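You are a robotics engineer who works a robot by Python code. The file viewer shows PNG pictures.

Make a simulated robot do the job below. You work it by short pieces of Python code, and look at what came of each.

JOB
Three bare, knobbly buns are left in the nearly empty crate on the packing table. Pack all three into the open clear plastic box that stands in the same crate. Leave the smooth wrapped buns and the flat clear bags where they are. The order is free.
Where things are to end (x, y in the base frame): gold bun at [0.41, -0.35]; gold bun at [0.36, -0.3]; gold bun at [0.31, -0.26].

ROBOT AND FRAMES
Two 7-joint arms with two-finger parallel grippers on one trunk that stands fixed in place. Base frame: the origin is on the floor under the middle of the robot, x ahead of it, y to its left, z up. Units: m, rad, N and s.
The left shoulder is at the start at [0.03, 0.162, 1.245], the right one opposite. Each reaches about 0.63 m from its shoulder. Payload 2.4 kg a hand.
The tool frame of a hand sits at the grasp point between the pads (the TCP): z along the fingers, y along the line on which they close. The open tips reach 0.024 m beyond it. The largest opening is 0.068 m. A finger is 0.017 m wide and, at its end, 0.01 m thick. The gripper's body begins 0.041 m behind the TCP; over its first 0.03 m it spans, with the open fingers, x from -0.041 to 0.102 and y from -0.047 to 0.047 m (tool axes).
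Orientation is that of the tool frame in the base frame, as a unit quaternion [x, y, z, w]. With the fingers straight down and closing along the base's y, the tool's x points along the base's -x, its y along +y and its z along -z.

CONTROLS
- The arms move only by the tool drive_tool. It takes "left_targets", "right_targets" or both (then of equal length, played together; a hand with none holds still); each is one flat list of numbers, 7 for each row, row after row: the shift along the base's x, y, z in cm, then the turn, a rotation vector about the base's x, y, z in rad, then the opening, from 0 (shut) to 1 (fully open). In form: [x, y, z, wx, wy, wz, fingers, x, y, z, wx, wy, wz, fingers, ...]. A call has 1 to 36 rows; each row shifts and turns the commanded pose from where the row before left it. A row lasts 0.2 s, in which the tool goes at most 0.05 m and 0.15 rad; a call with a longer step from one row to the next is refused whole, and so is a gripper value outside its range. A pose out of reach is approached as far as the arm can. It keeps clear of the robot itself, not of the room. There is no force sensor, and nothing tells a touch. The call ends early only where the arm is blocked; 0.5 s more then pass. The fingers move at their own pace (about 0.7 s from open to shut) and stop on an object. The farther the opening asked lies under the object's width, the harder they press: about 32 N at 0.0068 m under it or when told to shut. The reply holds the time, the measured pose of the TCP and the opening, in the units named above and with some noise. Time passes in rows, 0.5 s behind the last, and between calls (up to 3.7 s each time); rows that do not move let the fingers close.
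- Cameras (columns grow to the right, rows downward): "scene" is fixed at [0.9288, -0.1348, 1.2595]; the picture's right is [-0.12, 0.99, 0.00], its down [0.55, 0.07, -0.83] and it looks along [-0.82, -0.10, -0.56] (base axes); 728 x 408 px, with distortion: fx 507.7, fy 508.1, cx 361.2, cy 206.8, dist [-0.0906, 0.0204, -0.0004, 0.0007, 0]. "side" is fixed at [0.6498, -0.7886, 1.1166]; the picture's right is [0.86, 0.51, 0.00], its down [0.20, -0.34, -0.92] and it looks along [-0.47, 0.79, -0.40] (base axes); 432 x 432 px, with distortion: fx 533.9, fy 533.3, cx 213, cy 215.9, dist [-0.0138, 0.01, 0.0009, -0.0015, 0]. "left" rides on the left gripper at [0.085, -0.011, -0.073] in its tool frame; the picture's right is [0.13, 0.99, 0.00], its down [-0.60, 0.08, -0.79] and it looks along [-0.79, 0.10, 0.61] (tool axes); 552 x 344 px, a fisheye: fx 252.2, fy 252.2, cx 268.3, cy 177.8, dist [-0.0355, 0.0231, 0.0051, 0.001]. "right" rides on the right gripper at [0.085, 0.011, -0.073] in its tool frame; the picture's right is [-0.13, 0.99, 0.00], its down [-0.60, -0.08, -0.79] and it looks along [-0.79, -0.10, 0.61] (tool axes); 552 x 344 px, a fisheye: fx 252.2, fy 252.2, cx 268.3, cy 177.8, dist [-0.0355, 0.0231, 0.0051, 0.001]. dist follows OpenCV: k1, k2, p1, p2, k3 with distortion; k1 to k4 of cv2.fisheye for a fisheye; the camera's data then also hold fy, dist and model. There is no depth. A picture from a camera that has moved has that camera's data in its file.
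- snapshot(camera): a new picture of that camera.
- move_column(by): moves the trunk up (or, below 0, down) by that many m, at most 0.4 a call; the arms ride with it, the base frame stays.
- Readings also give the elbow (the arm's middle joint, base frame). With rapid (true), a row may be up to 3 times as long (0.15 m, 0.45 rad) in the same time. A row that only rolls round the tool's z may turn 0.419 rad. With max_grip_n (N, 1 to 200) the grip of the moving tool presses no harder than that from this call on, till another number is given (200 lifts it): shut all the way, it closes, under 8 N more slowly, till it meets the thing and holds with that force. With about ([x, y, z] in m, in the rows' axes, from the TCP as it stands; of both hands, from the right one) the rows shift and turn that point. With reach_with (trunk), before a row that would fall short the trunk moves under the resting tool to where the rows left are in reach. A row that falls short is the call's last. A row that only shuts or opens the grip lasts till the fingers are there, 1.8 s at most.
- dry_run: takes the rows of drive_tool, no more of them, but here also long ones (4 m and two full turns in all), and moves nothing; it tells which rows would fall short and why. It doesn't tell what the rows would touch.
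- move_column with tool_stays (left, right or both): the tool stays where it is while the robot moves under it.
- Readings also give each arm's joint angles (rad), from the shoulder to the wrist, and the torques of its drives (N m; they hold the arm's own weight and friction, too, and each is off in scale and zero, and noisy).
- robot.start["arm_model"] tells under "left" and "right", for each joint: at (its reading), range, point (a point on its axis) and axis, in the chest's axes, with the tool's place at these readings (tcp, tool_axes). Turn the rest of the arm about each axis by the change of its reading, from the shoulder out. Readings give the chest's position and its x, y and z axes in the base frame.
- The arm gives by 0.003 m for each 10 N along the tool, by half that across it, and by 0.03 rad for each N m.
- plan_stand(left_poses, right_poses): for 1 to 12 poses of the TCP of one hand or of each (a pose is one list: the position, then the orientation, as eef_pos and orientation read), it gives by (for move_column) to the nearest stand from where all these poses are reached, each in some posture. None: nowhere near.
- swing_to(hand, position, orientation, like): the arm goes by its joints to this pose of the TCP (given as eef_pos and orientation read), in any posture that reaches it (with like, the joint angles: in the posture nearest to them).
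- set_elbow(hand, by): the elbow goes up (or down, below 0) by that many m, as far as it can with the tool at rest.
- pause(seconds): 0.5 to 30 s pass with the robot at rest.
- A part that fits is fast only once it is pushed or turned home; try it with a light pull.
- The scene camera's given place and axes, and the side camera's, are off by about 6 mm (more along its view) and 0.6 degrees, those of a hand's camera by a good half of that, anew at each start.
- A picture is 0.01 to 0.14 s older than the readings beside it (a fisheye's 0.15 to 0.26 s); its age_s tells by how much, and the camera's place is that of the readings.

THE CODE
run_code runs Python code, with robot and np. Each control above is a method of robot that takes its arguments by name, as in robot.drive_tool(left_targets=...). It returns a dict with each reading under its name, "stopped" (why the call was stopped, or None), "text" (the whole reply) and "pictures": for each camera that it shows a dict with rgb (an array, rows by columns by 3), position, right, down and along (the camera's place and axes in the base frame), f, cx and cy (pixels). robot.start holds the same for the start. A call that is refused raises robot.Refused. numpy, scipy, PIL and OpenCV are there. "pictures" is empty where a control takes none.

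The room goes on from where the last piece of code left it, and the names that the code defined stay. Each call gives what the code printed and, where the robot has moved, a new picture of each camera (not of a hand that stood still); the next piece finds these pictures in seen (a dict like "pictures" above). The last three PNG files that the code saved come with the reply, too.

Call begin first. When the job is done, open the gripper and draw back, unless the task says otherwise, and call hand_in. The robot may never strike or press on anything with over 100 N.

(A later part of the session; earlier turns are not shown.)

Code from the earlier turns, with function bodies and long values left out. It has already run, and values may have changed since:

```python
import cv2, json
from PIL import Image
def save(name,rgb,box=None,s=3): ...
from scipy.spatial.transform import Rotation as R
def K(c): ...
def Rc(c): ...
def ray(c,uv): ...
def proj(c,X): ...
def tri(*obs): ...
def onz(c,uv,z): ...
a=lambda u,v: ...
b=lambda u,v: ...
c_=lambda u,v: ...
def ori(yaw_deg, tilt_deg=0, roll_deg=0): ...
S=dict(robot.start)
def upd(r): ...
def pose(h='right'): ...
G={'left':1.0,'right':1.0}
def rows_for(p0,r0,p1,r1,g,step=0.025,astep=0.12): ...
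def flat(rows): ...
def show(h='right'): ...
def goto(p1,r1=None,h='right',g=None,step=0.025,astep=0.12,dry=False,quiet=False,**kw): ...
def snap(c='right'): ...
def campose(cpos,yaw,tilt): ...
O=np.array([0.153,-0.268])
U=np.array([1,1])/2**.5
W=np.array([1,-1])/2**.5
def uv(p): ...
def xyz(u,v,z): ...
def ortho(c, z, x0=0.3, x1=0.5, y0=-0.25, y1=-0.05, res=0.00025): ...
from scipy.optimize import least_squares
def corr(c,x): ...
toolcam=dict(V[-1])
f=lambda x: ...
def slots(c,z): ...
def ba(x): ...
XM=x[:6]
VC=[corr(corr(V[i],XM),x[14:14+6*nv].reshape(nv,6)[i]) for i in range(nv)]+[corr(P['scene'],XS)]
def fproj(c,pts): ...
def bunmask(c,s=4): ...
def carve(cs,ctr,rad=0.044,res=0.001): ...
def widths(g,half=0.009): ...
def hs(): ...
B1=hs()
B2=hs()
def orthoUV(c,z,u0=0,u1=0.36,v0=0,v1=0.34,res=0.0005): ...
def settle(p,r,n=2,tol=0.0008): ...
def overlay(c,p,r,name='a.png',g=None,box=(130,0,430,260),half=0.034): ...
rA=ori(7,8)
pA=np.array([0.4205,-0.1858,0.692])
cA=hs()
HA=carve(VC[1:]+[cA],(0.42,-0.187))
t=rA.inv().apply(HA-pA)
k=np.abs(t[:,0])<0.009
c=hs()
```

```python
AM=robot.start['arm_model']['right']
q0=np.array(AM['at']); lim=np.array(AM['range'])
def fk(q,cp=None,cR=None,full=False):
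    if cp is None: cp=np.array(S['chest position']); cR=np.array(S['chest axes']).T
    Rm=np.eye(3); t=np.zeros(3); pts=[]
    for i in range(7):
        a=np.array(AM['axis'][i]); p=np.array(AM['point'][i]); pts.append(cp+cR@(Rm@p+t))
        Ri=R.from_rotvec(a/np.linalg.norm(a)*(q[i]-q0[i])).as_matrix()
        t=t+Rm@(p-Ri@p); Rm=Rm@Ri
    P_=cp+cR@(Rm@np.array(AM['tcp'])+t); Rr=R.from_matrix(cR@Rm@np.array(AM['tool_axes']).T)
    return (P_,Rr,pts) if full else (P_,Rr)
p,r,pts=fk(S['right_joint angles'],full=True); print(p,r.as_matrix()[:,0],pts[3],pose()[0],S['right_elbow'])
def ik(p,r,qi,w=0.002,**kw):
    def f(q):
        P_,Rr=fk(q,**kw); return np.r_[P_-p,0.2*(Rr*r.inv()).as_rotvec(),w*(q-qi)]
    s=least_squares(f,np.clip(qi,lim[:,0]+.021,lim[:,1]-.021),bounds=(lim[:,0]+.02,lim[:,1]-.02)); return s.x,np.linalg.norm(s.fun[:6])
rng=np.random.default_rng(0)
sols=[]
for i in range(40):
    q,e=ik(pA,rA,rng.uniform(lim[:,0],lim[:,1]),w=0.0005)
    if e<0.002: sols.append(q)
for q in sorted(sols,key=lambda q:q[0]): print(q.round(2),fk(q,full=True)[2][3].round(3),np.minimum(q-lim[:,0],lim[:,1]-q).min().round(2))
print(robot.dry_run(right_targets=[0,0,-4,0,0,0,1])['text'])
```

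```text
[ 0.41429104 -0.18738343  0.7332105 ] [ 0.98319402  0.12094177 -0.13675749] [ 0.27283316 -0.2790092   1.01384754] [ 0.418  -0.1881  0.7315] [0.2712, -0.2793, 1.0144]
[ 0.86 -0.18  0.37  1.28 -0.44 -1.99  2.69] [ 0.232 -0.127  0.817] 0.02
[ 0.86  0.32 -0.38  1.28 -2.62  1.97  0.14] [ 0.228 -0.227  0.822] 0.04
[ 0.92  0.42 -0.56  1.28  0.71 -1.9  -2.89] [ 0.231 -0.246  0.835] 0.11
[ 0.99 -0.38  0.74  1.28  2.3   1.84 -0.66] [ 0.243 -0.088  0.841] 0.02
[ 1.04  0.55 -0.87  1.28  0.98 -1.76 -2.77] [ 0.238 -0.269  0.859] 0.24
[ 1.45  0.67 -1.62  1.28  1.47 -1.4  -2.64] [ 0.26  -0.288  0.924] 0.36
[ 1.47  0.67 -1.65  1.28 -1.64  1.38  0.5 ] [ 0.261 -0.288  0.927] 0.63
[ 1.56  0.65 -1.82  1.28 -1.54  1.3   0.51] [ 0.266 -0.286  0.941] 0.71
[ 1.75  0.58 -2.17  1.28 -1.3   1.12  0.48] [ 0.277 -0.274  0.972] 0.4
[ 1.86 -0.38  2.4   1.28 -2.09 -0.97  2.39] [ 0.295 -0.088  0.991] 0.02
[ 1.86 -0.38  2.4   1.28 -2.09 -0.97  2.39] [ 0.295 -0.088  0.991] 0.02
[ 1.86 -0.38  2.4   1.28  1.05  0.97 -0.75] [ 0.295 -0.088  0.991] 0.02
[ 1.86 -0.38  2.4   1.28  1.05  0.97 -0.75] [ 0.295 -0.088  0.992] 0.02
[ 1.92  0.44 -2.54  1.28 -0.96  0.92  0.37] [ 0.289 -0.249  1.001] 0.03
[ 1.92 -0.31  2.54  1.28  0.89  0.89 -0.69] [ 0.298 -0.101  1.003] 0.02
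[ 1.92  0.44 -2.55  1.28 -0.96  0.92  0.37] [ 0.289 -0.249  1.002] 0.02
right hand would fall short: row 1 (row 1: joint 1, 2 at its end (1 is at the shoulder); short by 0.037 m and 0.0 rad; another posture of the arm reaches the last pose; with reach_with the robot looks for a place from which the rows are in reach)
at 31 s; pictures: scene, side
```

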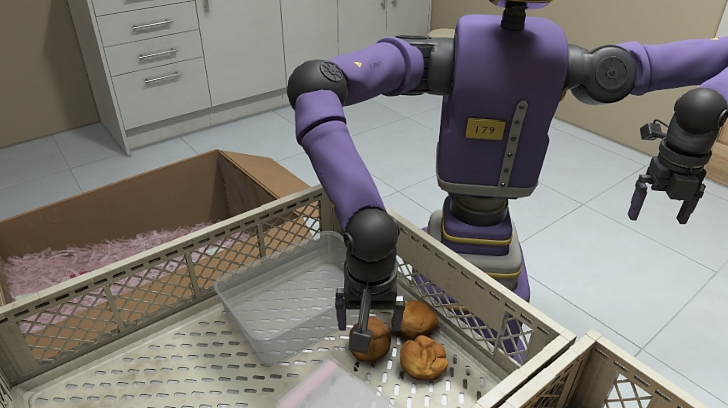

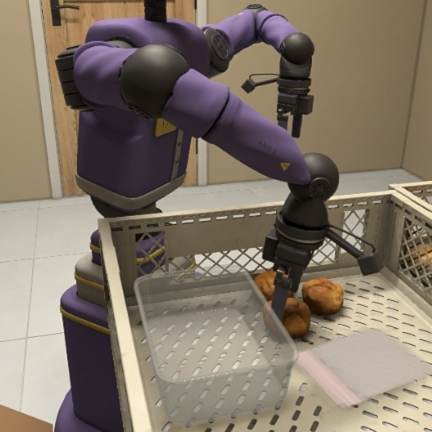

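```python
p,r=pose()
goto([0.42,-0.187,0.83],r,quiet=True)
goto([0.30,-0.36,0.93],ori(315))
qc=np.array(S['right_joint angles']); p,r=pose()
for q1 in (0.6,1.0,1.4):
    qi=qc.copy(); qi[2]-=(q1-qi[0]); qi[0]=q1; qi[1]=1.3
    q,e=ik(p,r,qi,w=0.001); print(q.round(2),round(e,4),fk(q,full=True)[2][3].round(3))
    tr=np.array([fk(qc+(q-qc)*t)[0] for t in np.linspace(0,1,21)]); print('  tcp range',tr.min(0).round(3),tr.max(0).round(3))
```

```text
right pos [ 0.3003 -0.3595  0.9284] x [ 0.708 -0.706  0.005] z [ 0.006 -0.    -1.   ] gap 0.0682 stopped None 
  q [-0.077, 1.637, 0.665, 1.829, 1.742, -1.934, -2.039] elbow [0.0933, -0.3997, 1.0103] tau [3.37, 7.22, 3.9, -0.03, -0.13, 0.06, -0.04]
[ 1.91  1.52 -1.29  1.81  1.69 -1.99 -2.04] 0.0003 [ 0.101 -0.397  1.001]
  tcp range [ 0.289 -0.366  0.922] [ 0.3   -0.358  0.931]
[ 1.92  1.52 -1.3   1.81  1.69 -1.99 -2.04] 0.0002 [ 0.101 -0.397  1.001]
  tcp range [ 0.289 -0.366  0.922] [ 0.3   -0.358  0.931]
[ 1.93  1.52 -1.31  1.81  1.69 -1.99 -2.04] 0.0001 [ 0.101 -0.397  1.001]
  tcp range [ 0.289 -0.366  0.922] [ 0.3   -0.358  0.931]
at 35 s; pictures: scene, right, side
```

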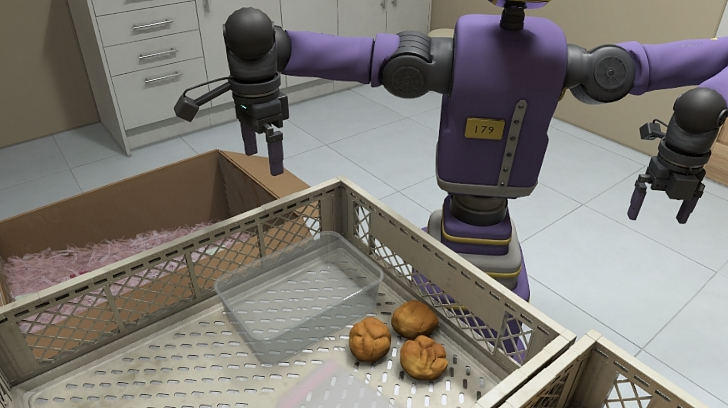

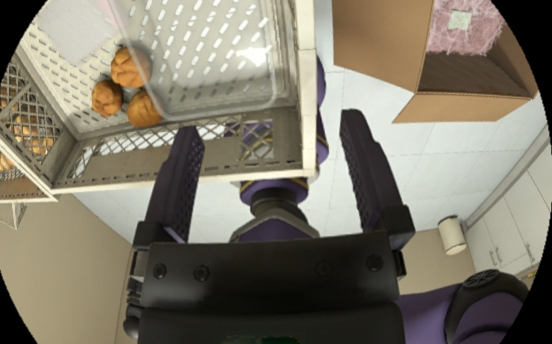

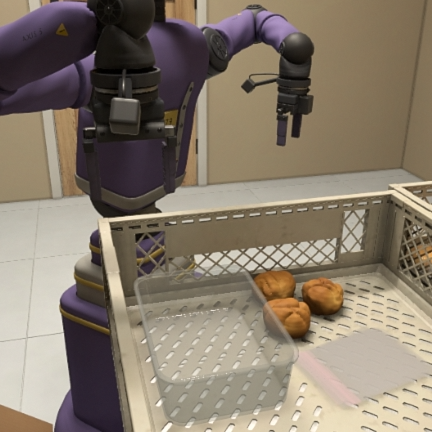

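```python
pt=np.array([0.34,-0.30,0.90]); rt_=ori(315)
qi=np.array([2.0,1.2,-1.5,1.85,1.7,-1.8,-1.9]); q,e=ik(pt,rt_,qi,w=0.001); print(q.round(2),e,fk(q,full=True)[2][3].round(3))
tr=np.array([fk(qc+(q-qc)*t)[0] for t in np.linspace(0,1,21)]); print('tcp range',tr.min(0).round(3),tr.max(0).round(3))
if tr[:,2].min()>0.86:
    r=upd(robot.swing_to(hand='right',position=pt.tolist(),orientation=rt_.as_quat().tolist(),like=q.tolist())); print(r['text']); show()
```

```text
[ 1.99  1.33 -1.52  1.85  1.7  -1.82 -1.82] 8.334444194989903e-07 [ 0.144 -0.386  1.008]
tcp range [ 0.294 -0.359  0.889] [ 0.34  -0.3    0.931]
t: 38.1
left_eef_pos: [0.2308, 0.2517, 0.8346]
left_orientation: [0.0, 1.0, -0.001, -0.017]
left_finger_gap: 0.0679
left_joint angles: [0.639, 1.819, -0.424, 2.522, 1.756, -1.431, 0.829]
left_joint torques: [2.86, 5.46, 2.28, -0.5, 0.02, 0.01, 0.01]
left_elbow: [0.0651, 0.3961, 1.0341]
right_eef_pos: [0.3402, -0.3, 0.8996]
right_orientation: [0.923, -0.384, 0.0, 0.002]
right_finger_gap: 0.0682
right_joint angles: [-1.155, 1.803, 1.677, 1.871, 1.719, -1.864, -1.799]
right_joint torques: [5.7, 1.88, 3.87, -0.24, -0.14, -0.04, -0.1]
right_elbow: [0.1429, -0.3879, 0.9999]
trunk travel left (down, up): [-0.2, 0.65]
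chest position: [0.0507, 0.0012, 0.9832]
chest axes: [[0.9813, 0.0, -0.1923], [0.0, 1.0, 0.0001], [0.1923, -0.0001, 0.9813]]
right pos [ 0.3402 -0.3     0.8996] x [ 0.705 -0.709  0.002] z [-0.002 -0.004 -1.   ] gap 0.0682 stopped None 
  q [-1.155, 1.803, 1.677, 1.871, 1.719, -1.864, -1.799] elbow [0.1429, -0.3879, 0.9999] tau [5.7, 1.88, 3.87, -0.24, -0.14, -0.04, -0.1]
at 38 s; pictures: scene, right, side
```

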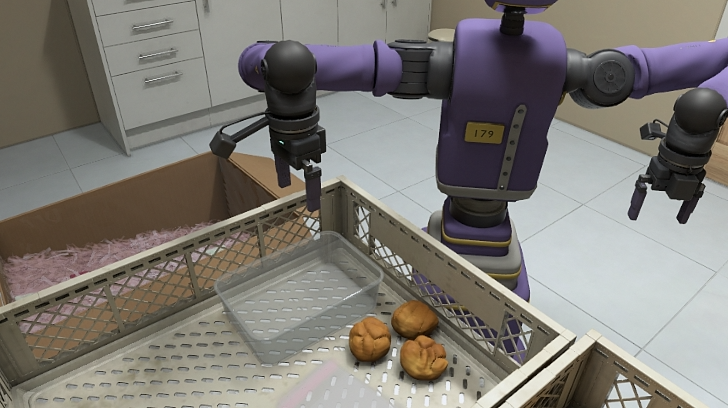

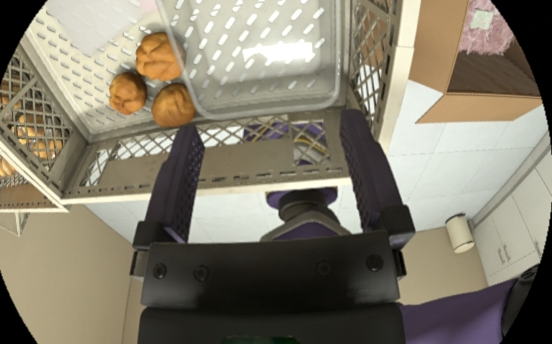

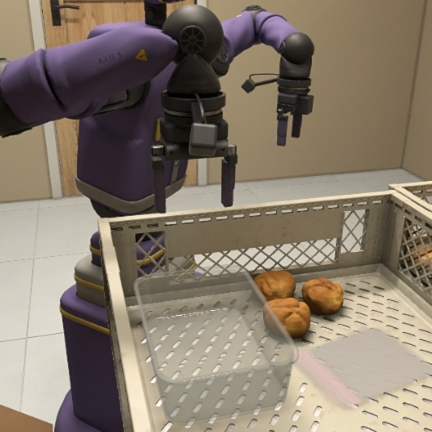

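```python
qc=np.array(S['right_joint angles'])
pt=np.array([0.42,-0.27,0.87]); rt_=ori(300,10)
for qi in ([1.5,1.0,-1.4,1.5,1.6,-1.7,-1.6],[1.9,1.0,-1.6,1.5,1.6,-1.7,-1.6]):
    q,e=ik(pt,rt_,np.array(qi),w=0.001); print(q.round(2),e,fk(q,full=True)[2][3].round(3))
    tr=np.array([fk(qc+(q-qc)*t)[0] for t in np.linspace(0,1,21)]); print('tcp range',tr.min(0).round(3),tr.max(0).round(3))
r=upd(robot.set_elbow(hand='right',by=-0.04)); print(r['text'])
```

```text
[ 1.73  0.97 -1.28  1.32  1.67 -1.84 -1.71] 3.4603764104418943e-06 [ 0.223 -0.342  0.983]
tcp range [ 0.3   -0.384  0.822] [ 0.42  -0.27   0.907]
[ 1.88  0.98 -1.54  1.32  1.78 -1.75 -1.72] 3.1209476778669205e-06 [ 0.22  -0.344  1.   ]
tcp range [ 0.303 -0.376  0.819] [ 0.42  -0.268  0.906]
t: 38.6
left_eef_pos: [0.2307, 0.2517, 0.8347]
left_orientation: [0.0, 1.0, -0.001, -0.017]
left_finger_gap: 0.0679
left_joint angles: [0.639, 1.819, -0.422, 2.522, 1.756, -1.431, 0.829]
left_joint torques: [2.22, 4.64, 2.29, -0.57, 0.02, -0.04, -0.01]
left_elbow: [0.0651, 0.3961, 1.0341]
right_eef_pos: [0.3402, -0.3001, 0.8996]
right_orientation: [0.923, -0.384, 0.0, 0.002]
right_finger_gap: 0.0682
right_joint angles: [-1.155, 1.803, 1.677, 1.871, 1.717, -1.864, -1.799]
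right_joint torques: [5.26, 1.41, 4.09, -0.06, -0.07, -0.01, -0.06]
right_elbow: [0.1429, -0.3879, 0.9999]
right hand out of reach, approached as far as the arm can: row 1
trunk travel left (down, up): [-0.195, 0.654]
chest position: [0.0506, 0.0011, 0.9832]
chest axes: [[0.9813, 0.0, -0.1923], [0.0, 1.0, 0.0002], [0.1923, -0.0002, 0.9813]]
at 39 s; pictures: scene, side
```

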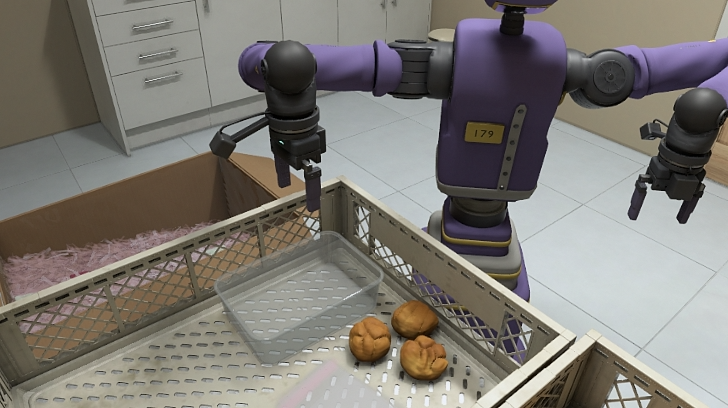

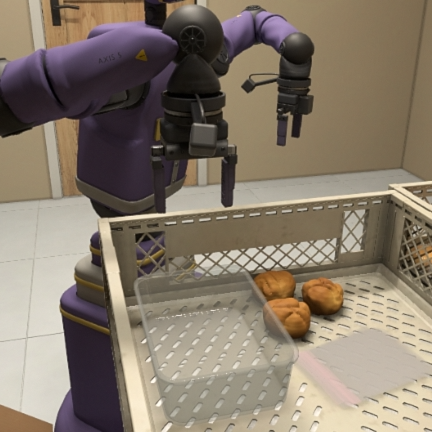

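```python
goto([0.27,-0.38,0.91],ori(300))
r=upd(robot.move_column(by=0.12,tool_stays='right')); show(); print(S['chest position'])
r=upd(robot.set_elbow(hand='right',by=-0.05)); show(); print(r['text'][-330:])
```

```text
right pos [ 0.2714 -0.3803  0.9104] x [ 0.504 -0.864 -0.001] z [-0.003 -0.001 -1.   ] gap 0.0682 stopped None 
  q [-1.052, 1.475, 1.686, 1.885, 1.684, -2.0, -1.857] elbow [0.0695, -0.4018, 0.9849] tau [3.32, 2.85, 3.86, -0.05, -0.07, 0.0, -0.06]
right pos [ 0.2711 -0.3804  0.9096] x [ 0.504 -0.864 -0.001] z [-0.003 -0.001 -1.   ] gap 0.0682 stopped None 
  q [-1.18, 1.461, 1.22, 1.894, 1.52, -1.517, -1.878] elbow [0.048, -0.4025, 1.0899] tau [3.66, 1.85, 4.47, 0.62, -0.03, -0.07, -0.06]
[0.03, 0.0006, 1.1013]
right pos [ 0.2711 -0.3795  0.9099] x [ 0.504 -0.864 -0.002] z [-0.002  0.001 -1.   ] gap 0.0682 stopped None 
  q [-0.36, 1.347, 0.62, 1.908, 1.424, -1.759, -1.894] elbow [0.0524, -0.3973, 1.0387] tau [2.72, 6.72, 3.95, 0.53, -0.14, 0.06, -0.08]
: [-0.36, 1.347, 0.62, 1.908, 1.424, -1.759, -1.894]
right_joint torques: [2.72, 6.72, 3.95, 0.53, -0.14, 0.06, -0.08]
right_elbow: [0.0524, -0.3973, 1.0387]
trunk travel left (down, up): [-0.315, 0.534]
chest position: [0.0317, -0.0021, 1.0851]
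chest axes: [[0.993, 0.0, -0.1182], [0.0001, 1.0, 0.0005], [0.1182, -0.0005, 0.993]]
at 45 s; pictures: scene, right, left, side
```

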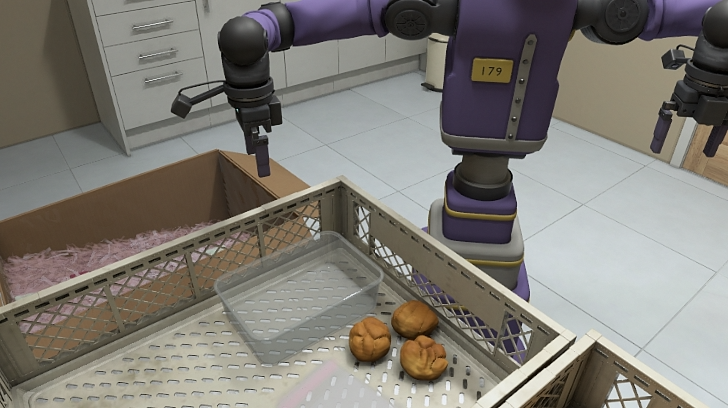

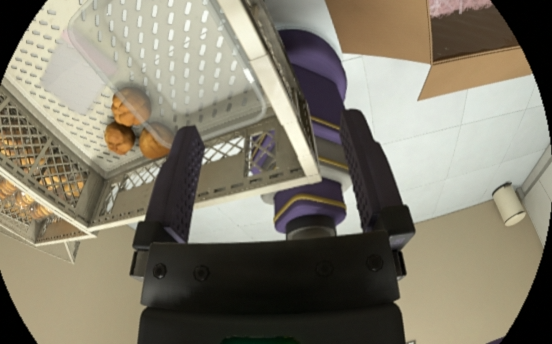

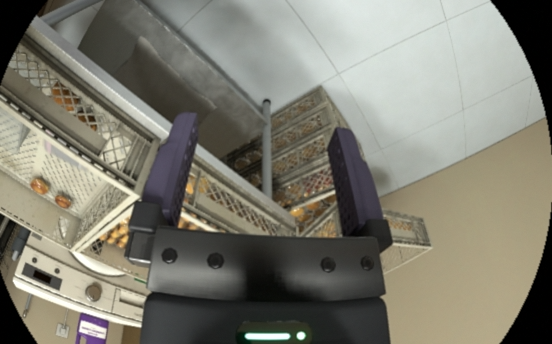

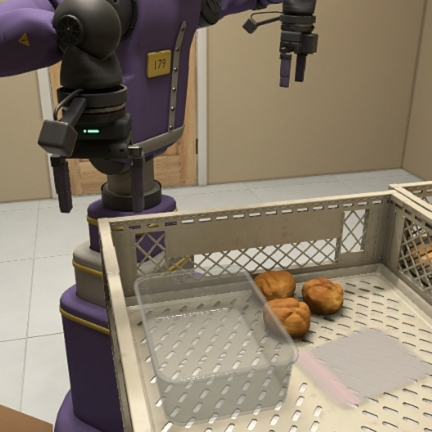

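```python
r=upd(robot.set_elbow(hand='right',by=-0.035)); show()
goto([0.33,-0.32,0.87],ori(310))
goto([0.40,-0.23,0.85],ori(340))
print(S['chest position'])
```

```text
right pos [ 0.271  -0.3795  0.9096] x [ 0.504 -0.864 -0.004] z [-0.002  0.004 -1.   ] gap 0.0682 stopped None 
  q [-0.073, 1.204, 0.464, 1.906, 1.3, -1.923, -1.932] elbow [0.0579, -0.3888, 1.009] tau [2.94, 7.65, 3.88, 1.38, -0.04, 0.05, -0.03]
right pos [ 0.3293 -0.3205  0.8715] x [ 0.639 -0.77   0.006] z [ 0.005 -0.004 -1.   ] gap 0.0682 stopped None 
  q [0.504, 1.126, -0.295, 1.826, 1.194, -1.787, -1.901] elbow [0.1097, -0.377, 0.9996] tau [4.93, 6.1, 4.1, 1.7, 0.0, 0.06, -0.02]
right pos [ 0.4003 -0.23    0.8482] x [ 0.942 -0.335 -0.002] z [-0.002  0.    -1.   ] gap 0.0682 stopped None 
  q [0.869, 0.728, -0.656, 1.545, 0.974, -1.81, -2.33] elbow [0.1899, -0.3103, 0.9756] tau [7.49, 3.25, 3.53, 2.32, -0.06, 0.0, -0.07]
[0.0305, 0.0004, 1.1012]
at 49 s; pictures: scene, right, side
```

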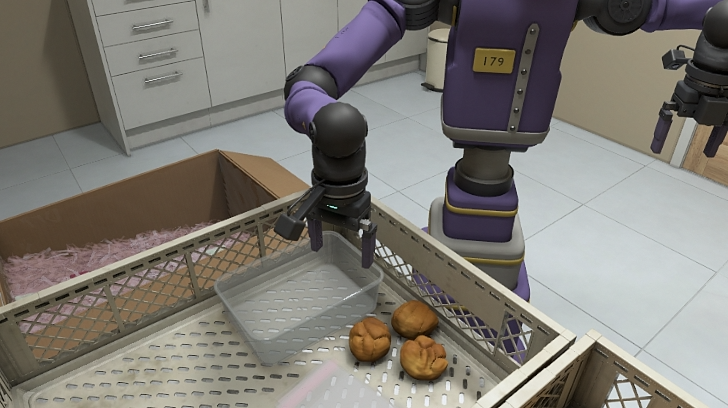

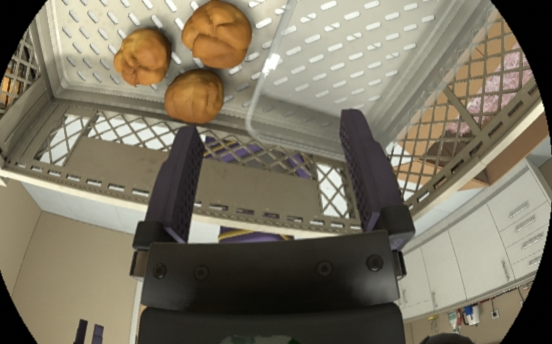

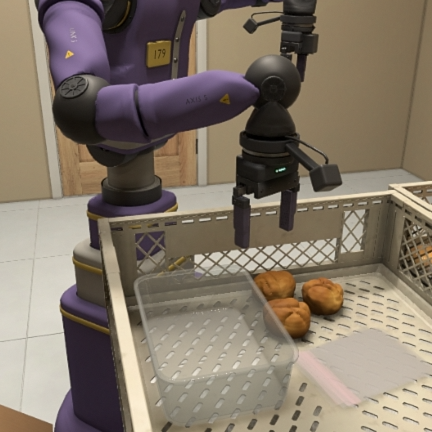

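```python
goto([0.42,-0.19,0.82],ori(355,3))
r=upd(robot.move_column(by=-0.10,tool_stays='right')); show(); print(S['chest position'])
goto(pA,rA,dry=True)
```

```text
right pos [ 0.4199 -0.1889  0.8206] x [ 0.994 -0.092 -0.058] z [-0.058  0.003 -0.998] gap 0.0682 stopped None 
  q [0.96, 0.559, -0.785, 1.325, 0.934, -1.758, -2.571] elbow [0.2167, -0.2717, 0.9728] tau [8.65, 1.55, 3.25, 1.99, -0.13, 0.06, -0.03]
right pos [ 0.4202 -0.1902  0.8213] x [ 0.994 -0.094 -0.052] z [-0.052  0.002 -0.999] gap 0.0682 stopped None 
  q [1.203, 0.66, -0.763, 1.567, 1.143, -2.018, -2.398] elbow [0.2476, -0.2956, 0.913] tau [7.98, 1.17, 3.37, 1.47, -0.13, 0.05, -0.09]
[0.0484, 0.0012, 1.0021]
every row is in reach
at 52 s; pictures: scene, right, left, side
```

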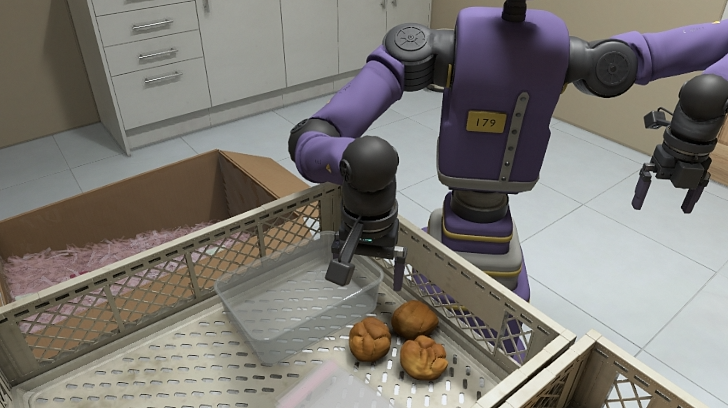

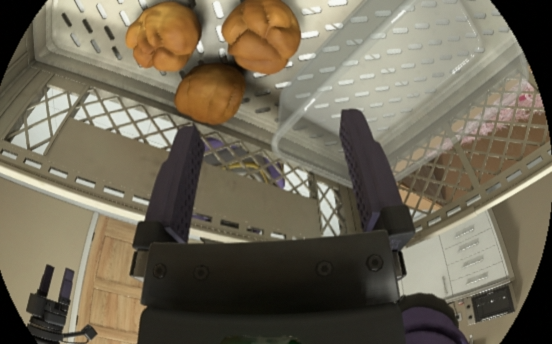

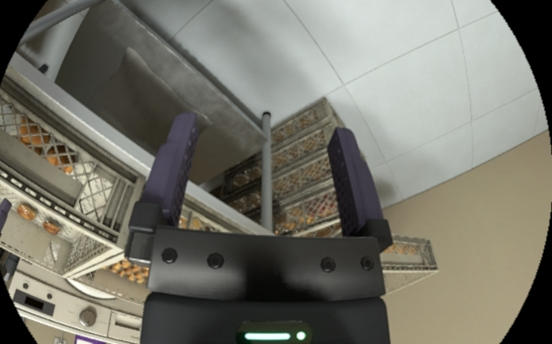

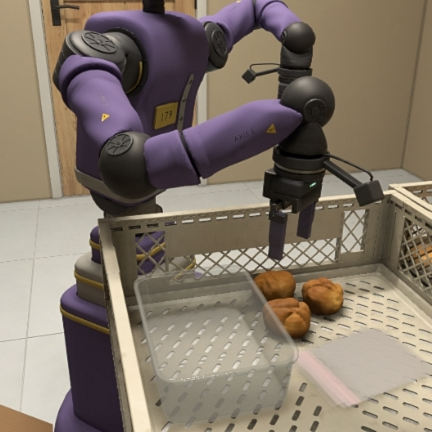

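```python
r=upd(robot.set_elbow(hand='right',by=0.06)); show()
goto(pA+[0,0,0.07],rA,step=0.015)
goto(pA+[0,0,0.035],rA,step=0.008)
def rel(c):
    # camera in the tool frame (fixed mount), so that pose noise drops out
    d=corr(toolcam,XM); d['rgb']=c['rgb']; return d
def ovrel(c,dp,name='a.png'):
    p,r=pose(); overlay(rel(c),r.inv().apply(dp),R.identity(),name)
c=hs(); show(); ovrel(c,[0,0,pA[2]-pose()[0][2]])
```

```text
right pos [ 0.4199 -0.1897  0.8216] x [ 0.994 -0.094 -0.052] z [-0.052  0.002 -0.999] gap 0.0682 stopped None 
  q [1.536, 0.81, -1.304, 1.567, 1.463, -1.717, -2.313] elbow [0.2417, -0.3187, 0.9702] tau [8.01, 0.79, 4.43, 0.5, -0.07, -0.11, -0.09]
right pos [ 0.4199 -0.1844  0.7621] x [ 0.982  0.125 -0.14 ] z [-0.139 -0.013 -0.99 ] gap 0.0682 stopped None 
  q [1.428, 0.724, -1.361, 1.421, 1.412, -1.646, -2.588] elbow [0.2522, -0.3013, 0.943] tau [9.18, 1.45, 4.27, 1.2, 0.08, -0.16, -0.03]
right pos [ 0.4205 -0.1871  0.727 ] x [ 0.982  0.125 -0.14 ] z [-0.139 -0.013 -0.99 ] gap 0.0682 stopped None 
  q [1.36, 0.693, -1.382, 1.347, 1.367, -1.562, -2.628] elbow [0.252, -0.2934, 0.9277] tau [8.29, 1.53, 3.94, 1.12, -0.05, -0.06, -0.04]
right pos [ 0.4205 -0.1871  0.727 ] x [ 0.982  0.125 -0.14 ] z [-0.139 -0.013 -0.99 ] gap 0.0682 stopped None 
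  q [1.36, 0.693, -1.382, 1.347, 1.367, -1.562, -2.628] elbow [0.252, -0.2934, 0.9277] tau [8.29, 1.53, 3.94, 1.12, -0.05, -0.06, -0.04]
at 57 s; pictures: scene, right, side, a.png
```

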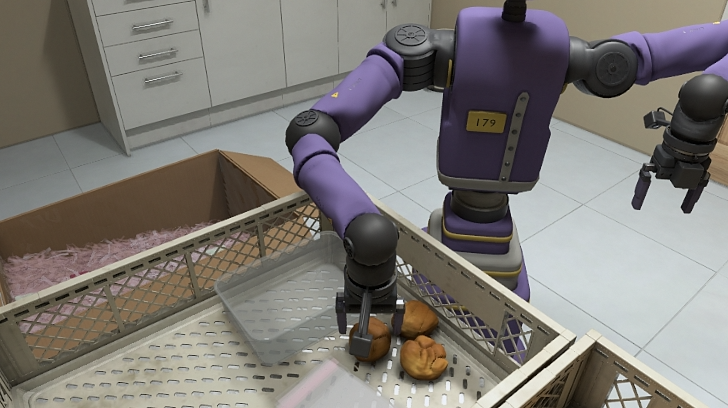

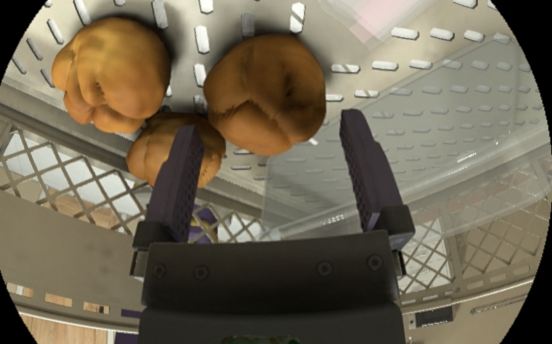

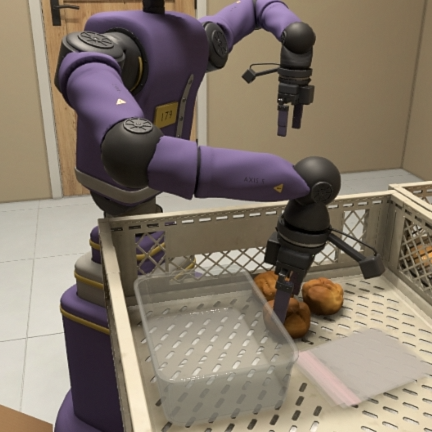

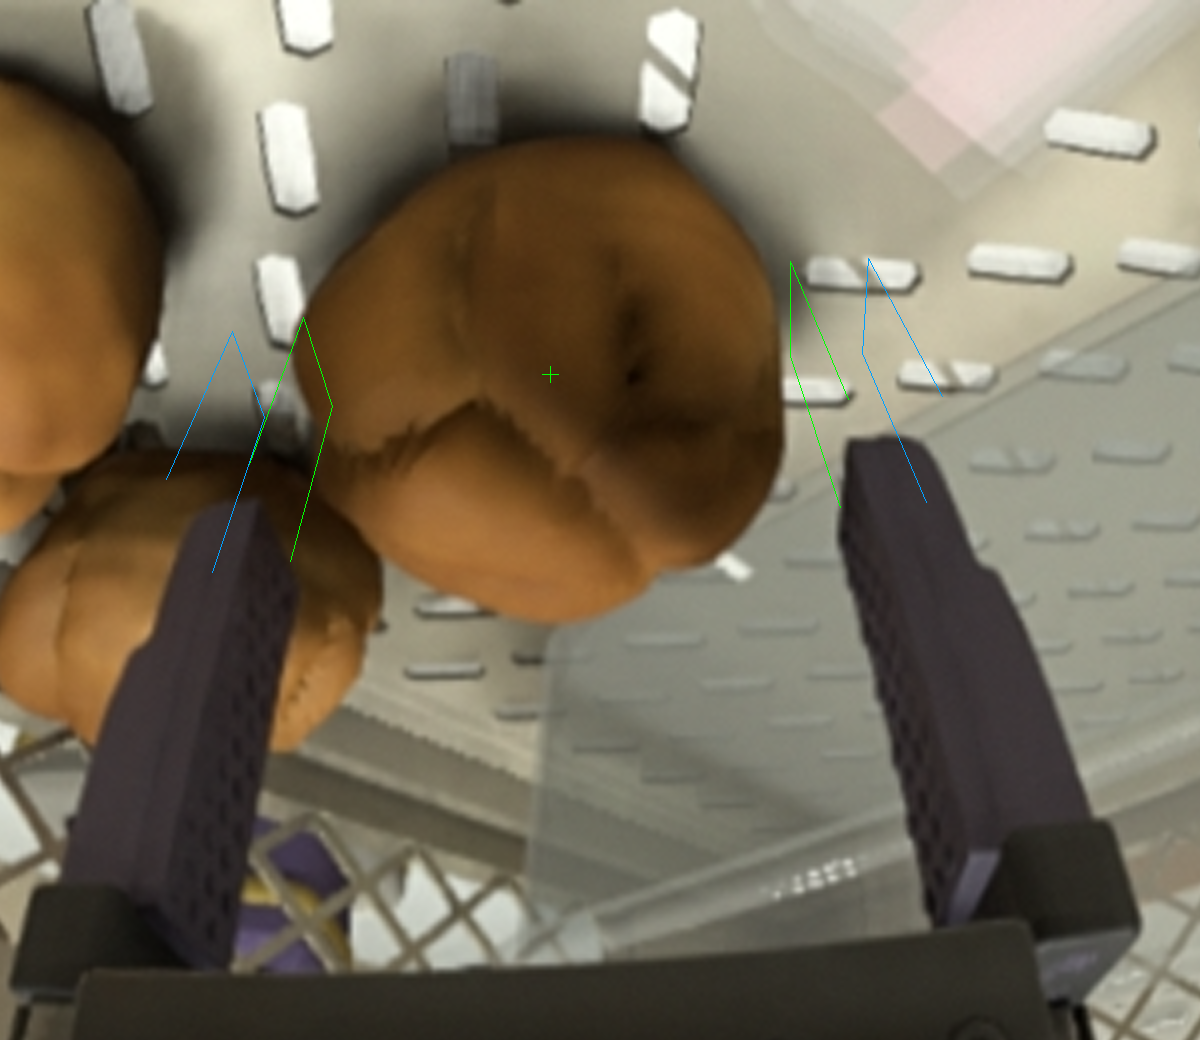

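```python
def rel_move(rows,**kw):
    r=upd(robot.drive_tool(right_targets=flat(rows),**kw)); G['right']=rows[-1][6]
    if r['stopped'] or 'short' in r['text'] or 'reach' in r['text']: print(r['text'])
    show(); return r
rel_move([[0,0.15,-0.4,0,0,0,1]]+[[0,0,-0.5,0,0,0,1]]*6)
c=hs(); ovrel(c,[0,0,0]); save('b.png',snap('side')['rgb'],(200,200,400,380),5)
```

```text
right pos [ 0.4221 -0.1868  0.693 ] x [ 0.983  0.123 -0.14 ] z [-0.139 -0.015 -0.99 ] gap 0.0682 stopped None 
  q [1.293, 0.649, -1.398, 1.257, 1.326, -1.482, -2.667] elbow [0.251, -0.2883, 0.9115] tau [8.6, 0.68, 3.19, 1.36, 0.02, 0.12, -0.05]
at 59 s; pictures: scene, right, side, a.png, b.png
```

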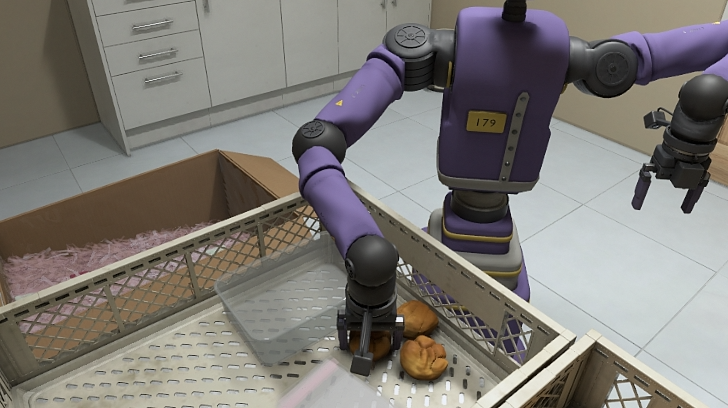

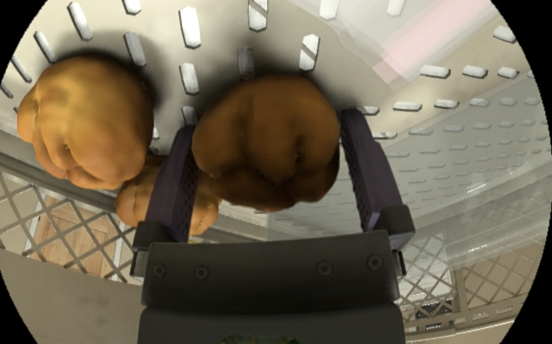

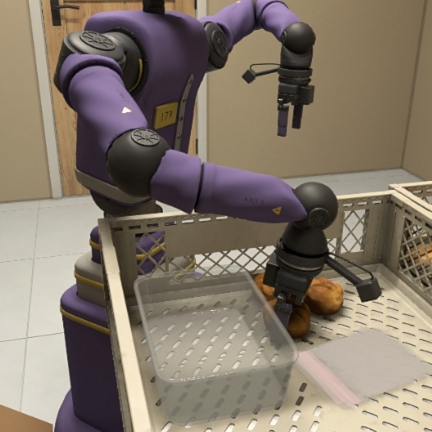

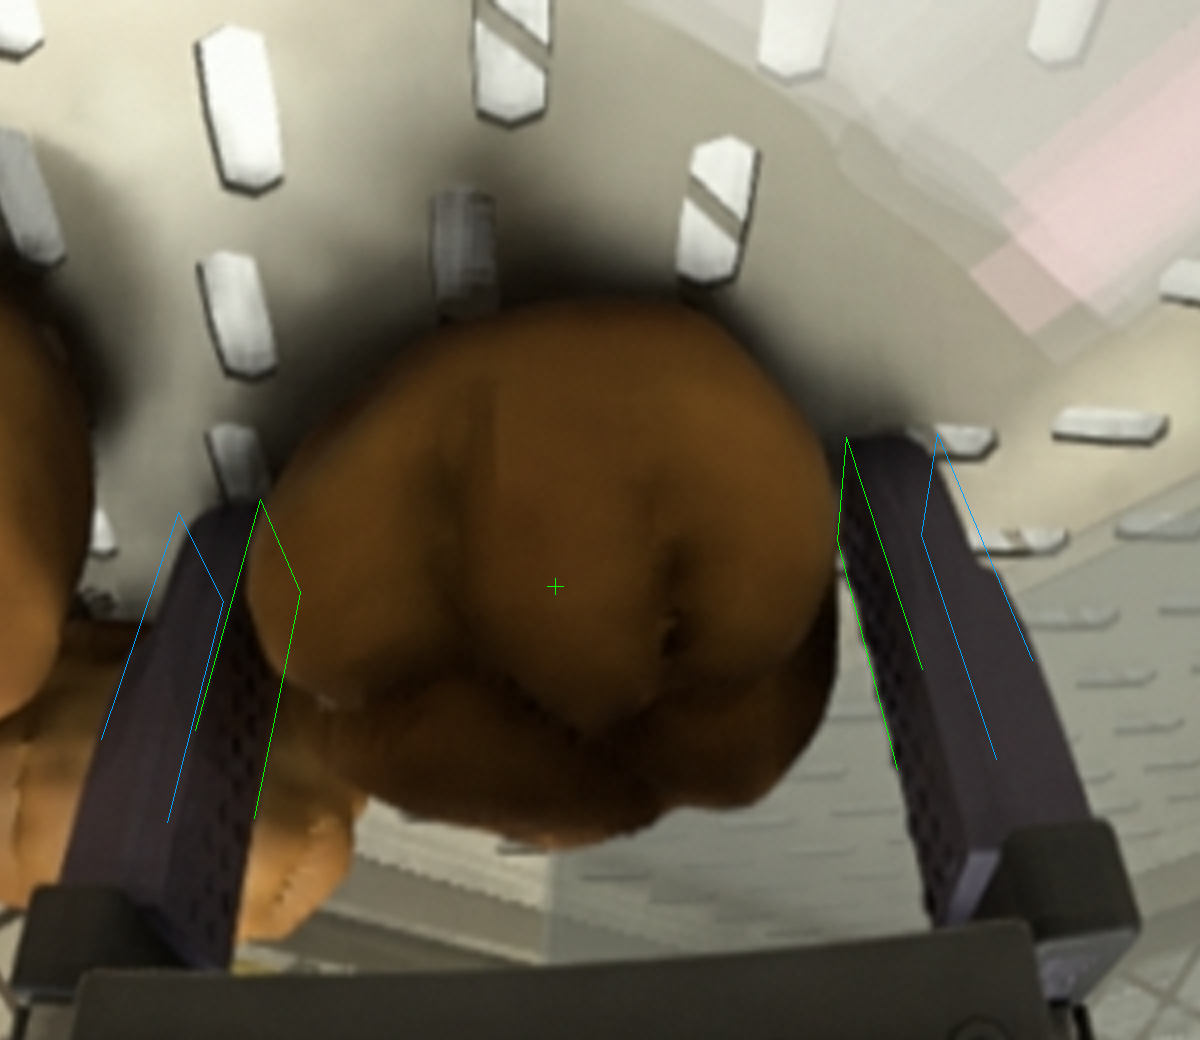

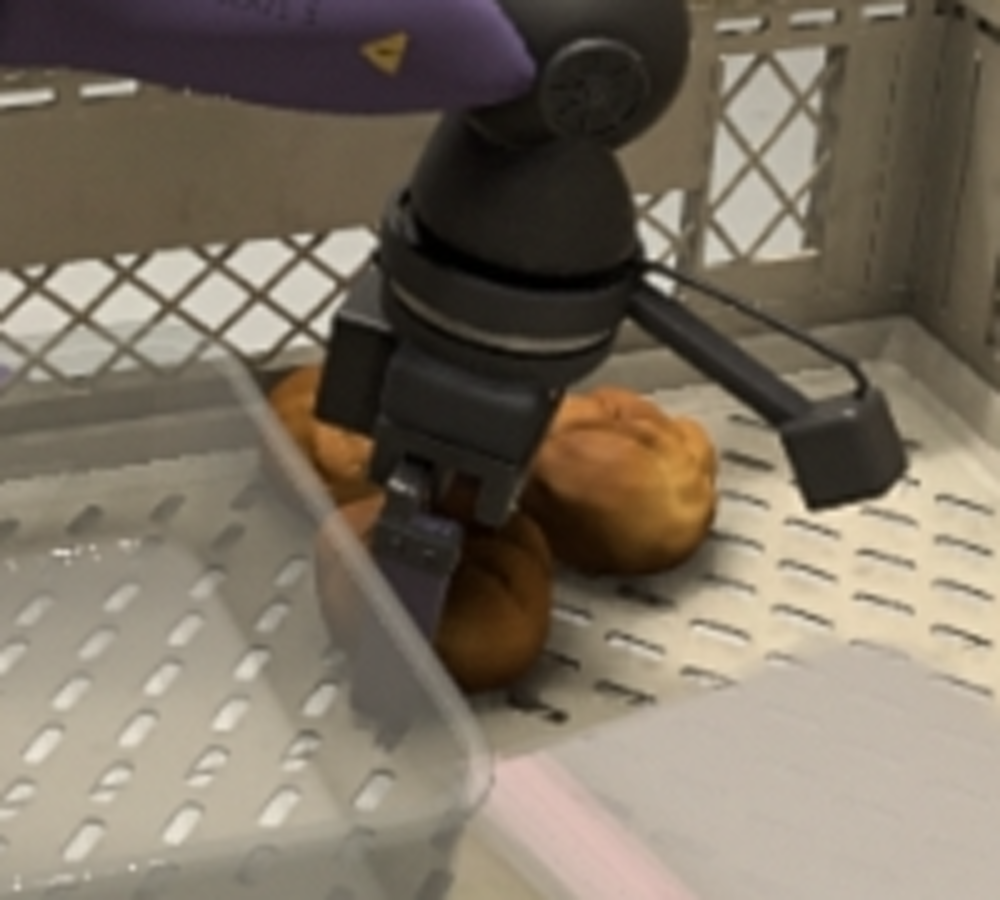

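```python
rel_move([[0,0,0,0,0,0,0]]*3,max_grip_n=10)
gA=pose()
rel_move([[0.05,0.05,0.6,0,0,0,0]]*4+[[0.05,0.05,1.5,0,0,0,0]]*5)
```

```text
right pos [ 0.4219 -0.1866  0.693 ] x [ 0.983  0.117 -0.142] z [-0.141 -0.016 -0.99 ] gap 0.0167 stopped None 
  q [1.325, 0.654, -1.447, 1.262, 1.358, -1.463, -2.655] elbow [0.2527, -0.2861, 0.9127] tau [8.38, 0.9, 3.27, 0.53, -0.13, 0.08, -0.01]
right pos [ 0.4253 -0.1813  0.7925] x [ 0.982  0.121 -0.144] z [-0.143 -0.021 -0.99 ] gap 0.0125 stopped None 
  q [1.51, 0.705, -1.354, 1.41, 1.457, -1.724, -2.574] elbow [0.2555, -0.299, 0.9573] tau [8.61, 0.41, 3.92, 0.62, -0.04, -0.09, -0.08]
at 67 s; pictures: scene, right, side
```

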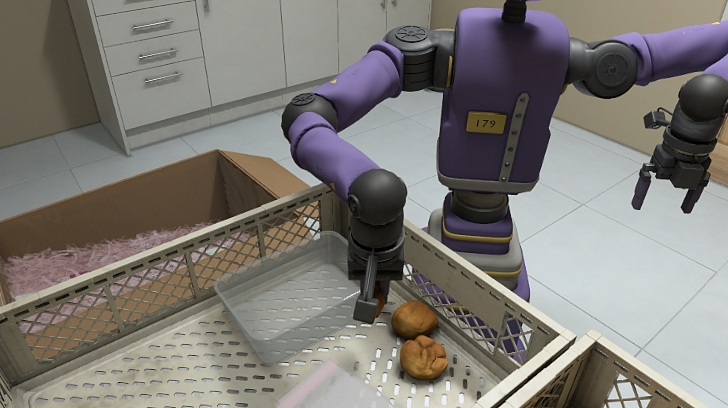

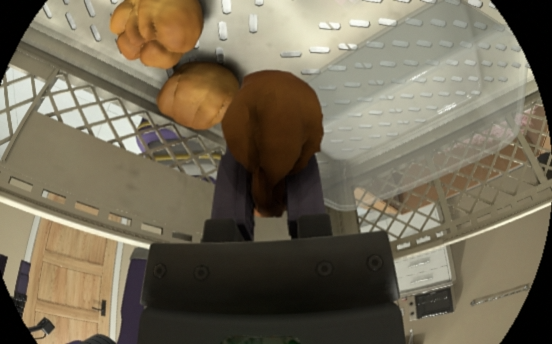

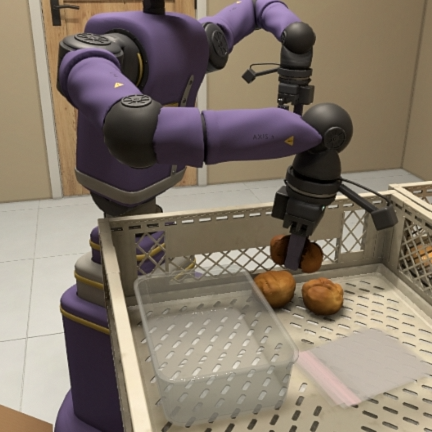

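```python
rP=ori(315,5)
goto(xyz(0.122,0.232,0.795),rP,step=0.03,astep=0.14,max_grip_n=3)
c=corr(snap(),XM); save('a.png',c['rgb'],(130,0,430,260),3)
```

```text
right pos [ 0.4046 -0.3447  0.7928] x [ 0.705 -0.704 -0.082] z [-0.055  0.062 -0.997] gap 0.0143 stopped None 
  q [1.447, 1.117, -1.281, 1.3, 1.508, -1.597, -2.192] elbow [0.1869, -0.3657, 0.9658] tau [6.89, 2.51, 4.09, 0.81, 0.03, 0.04, -0.03]
at 69 s; pictures: scene, right, side, a.png
```

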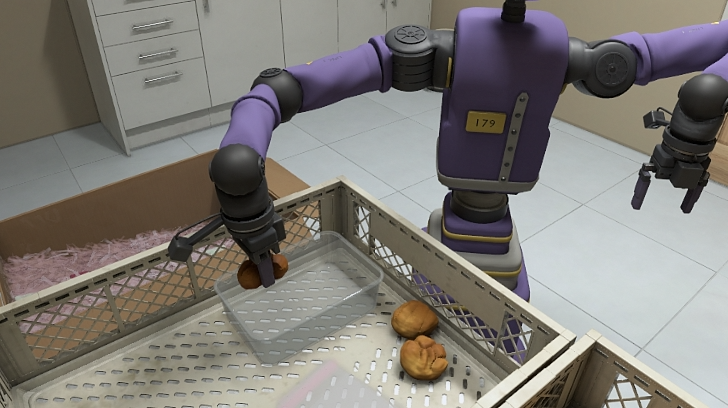

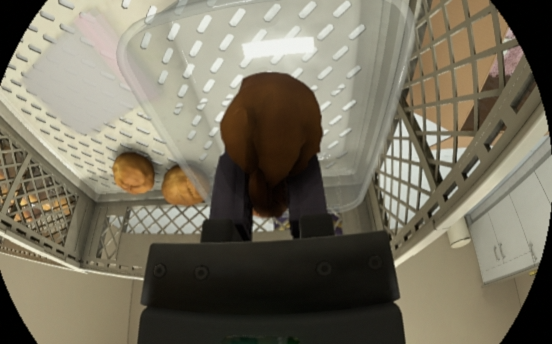

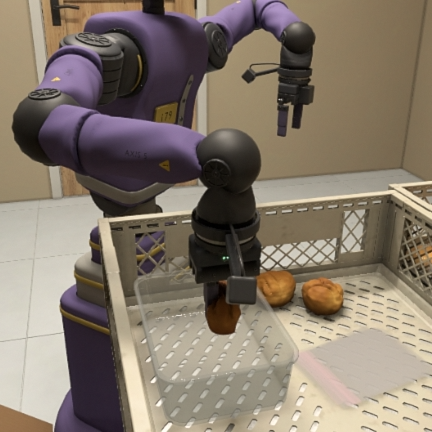

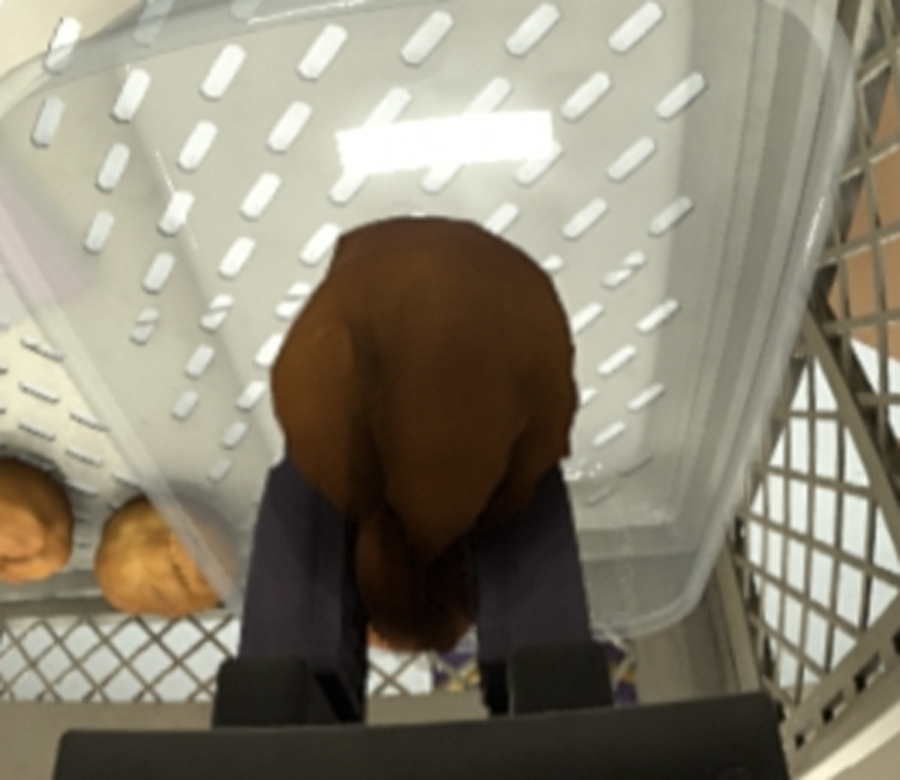

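```python
goto(xyz(0.122,0.232,0.73),rP,step=0.018)
goto(xyz(0.123,0.234,0.697),rP,step=0.008)
rel_move([[0,0,0,0,0,0,g] for g in (0.35,0.5,0.65,0.8,0.9,1.0)])
c=hs(); save('a.png',c['rgb'],(130,0,430,260),3)
```

```text
right pos [ 0.4007 -0.3459  0.7316] x [ 0.705 -0.704 -0.086] z [-0.058  0.063 -0.996] gap 0.0143 stopped None 
  q [1.3, 1.066, -1.302, 1.218, 1.484, -1.428, -2.232] elbow [0.1912, -0.3576, 0.9449] tau [7.44, 3.39, 3.85, 0.93, -0.01, -0.01, -0.02]
right pos [ 0.4068 -0.3478  0.6979] x [ 0.706 -0.703 -0.089] z [-0.063  0.063 -0.996] gap 0.0144 stopped None 
  q [1.237, 0.979, -1.307, 1.066, 1.475, -1.349, -2.304] elbow [0.1991, -0.3478, 0.9282] tau [6.91, 3.45, 3.26, 0.66, -0.09, 0.01, -0.05]
right pos [ 0.4073 -0.3462  0.6971] x [ 0.702 -0.706 -0.092] z [-0.07   0.06  -0.996] gap 0.0683 stopped None 
  q [1.243, 0.972, -1.309, 1.059, 1.47, -1.358, -2.299] elbow [0.2043, -0.3465, 0.9298] tau [7.58, 2.83, 3.46, 0.47, -0.02, -0.06, -0.08]
at 75 s; pictures: scene, right, side, a.png
```

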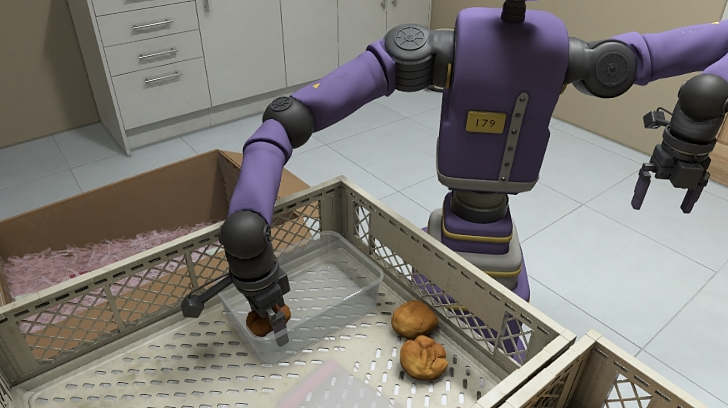

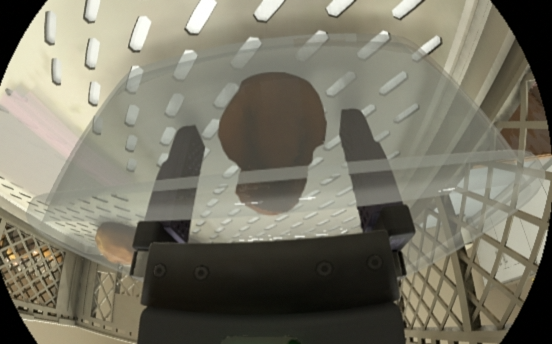

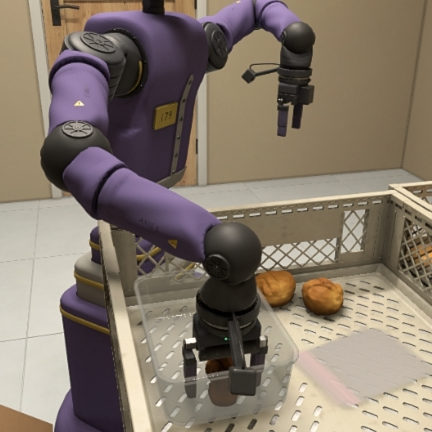

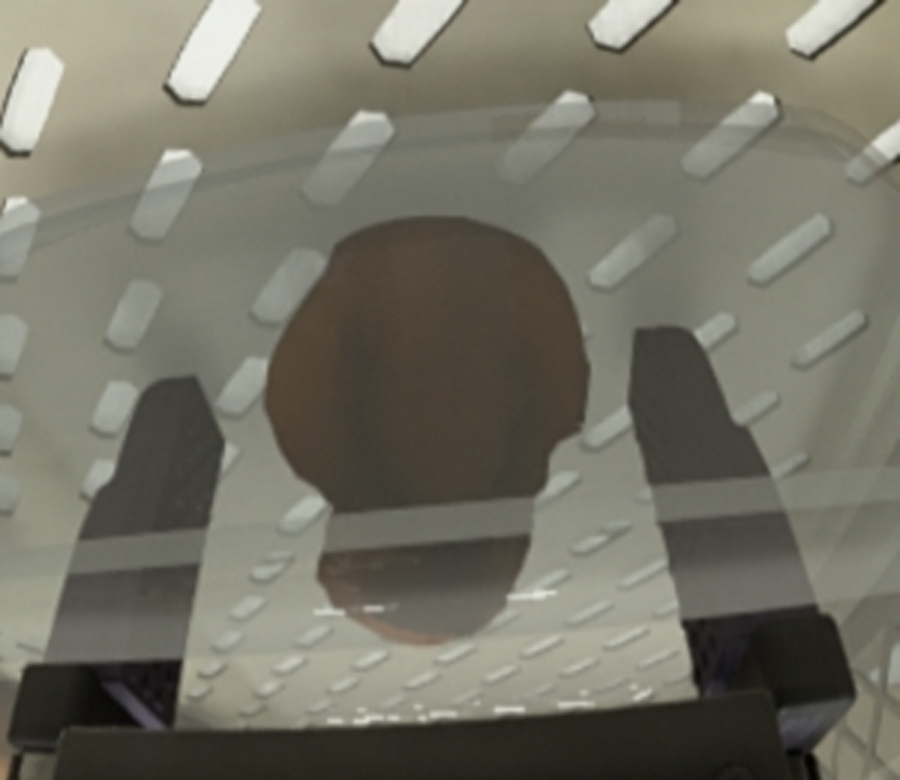

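```python
p,r=pose()
goto(p+[0,0,0.07],r,step=0.015,quiet=True)
goto(xyz(0.125,0.24,0.80),ori(315,-15))
c1=hs(); robot.pause(seconds=10); c2=hs(); robot.pause(seconds=20); c3=hs()
Image.fromarray(np.hstack([orthoUV(c,0.685,0.06,0.19,0.17,0.30,0.00025) for c in (c1,c2,c3)])).save('a.png')
```

```text
right pos [ 0.411  -0.3515  0.8007] x [ 0.681 -0.684  0.263] z [ 0.187 -0.185 -0.965] gap 0.0683 stopped None 
  q [1.426, 1.232, -1.312, 1.634, 1.216, -1.428, -1.943] elbow [0.1628, -0.3821, 0.9709] tau [6.23, 1.85, 4.32, 0.47, -0.24, 0.09, -0.08]
at 109 s; pictures: scene, right, side, a.png
```

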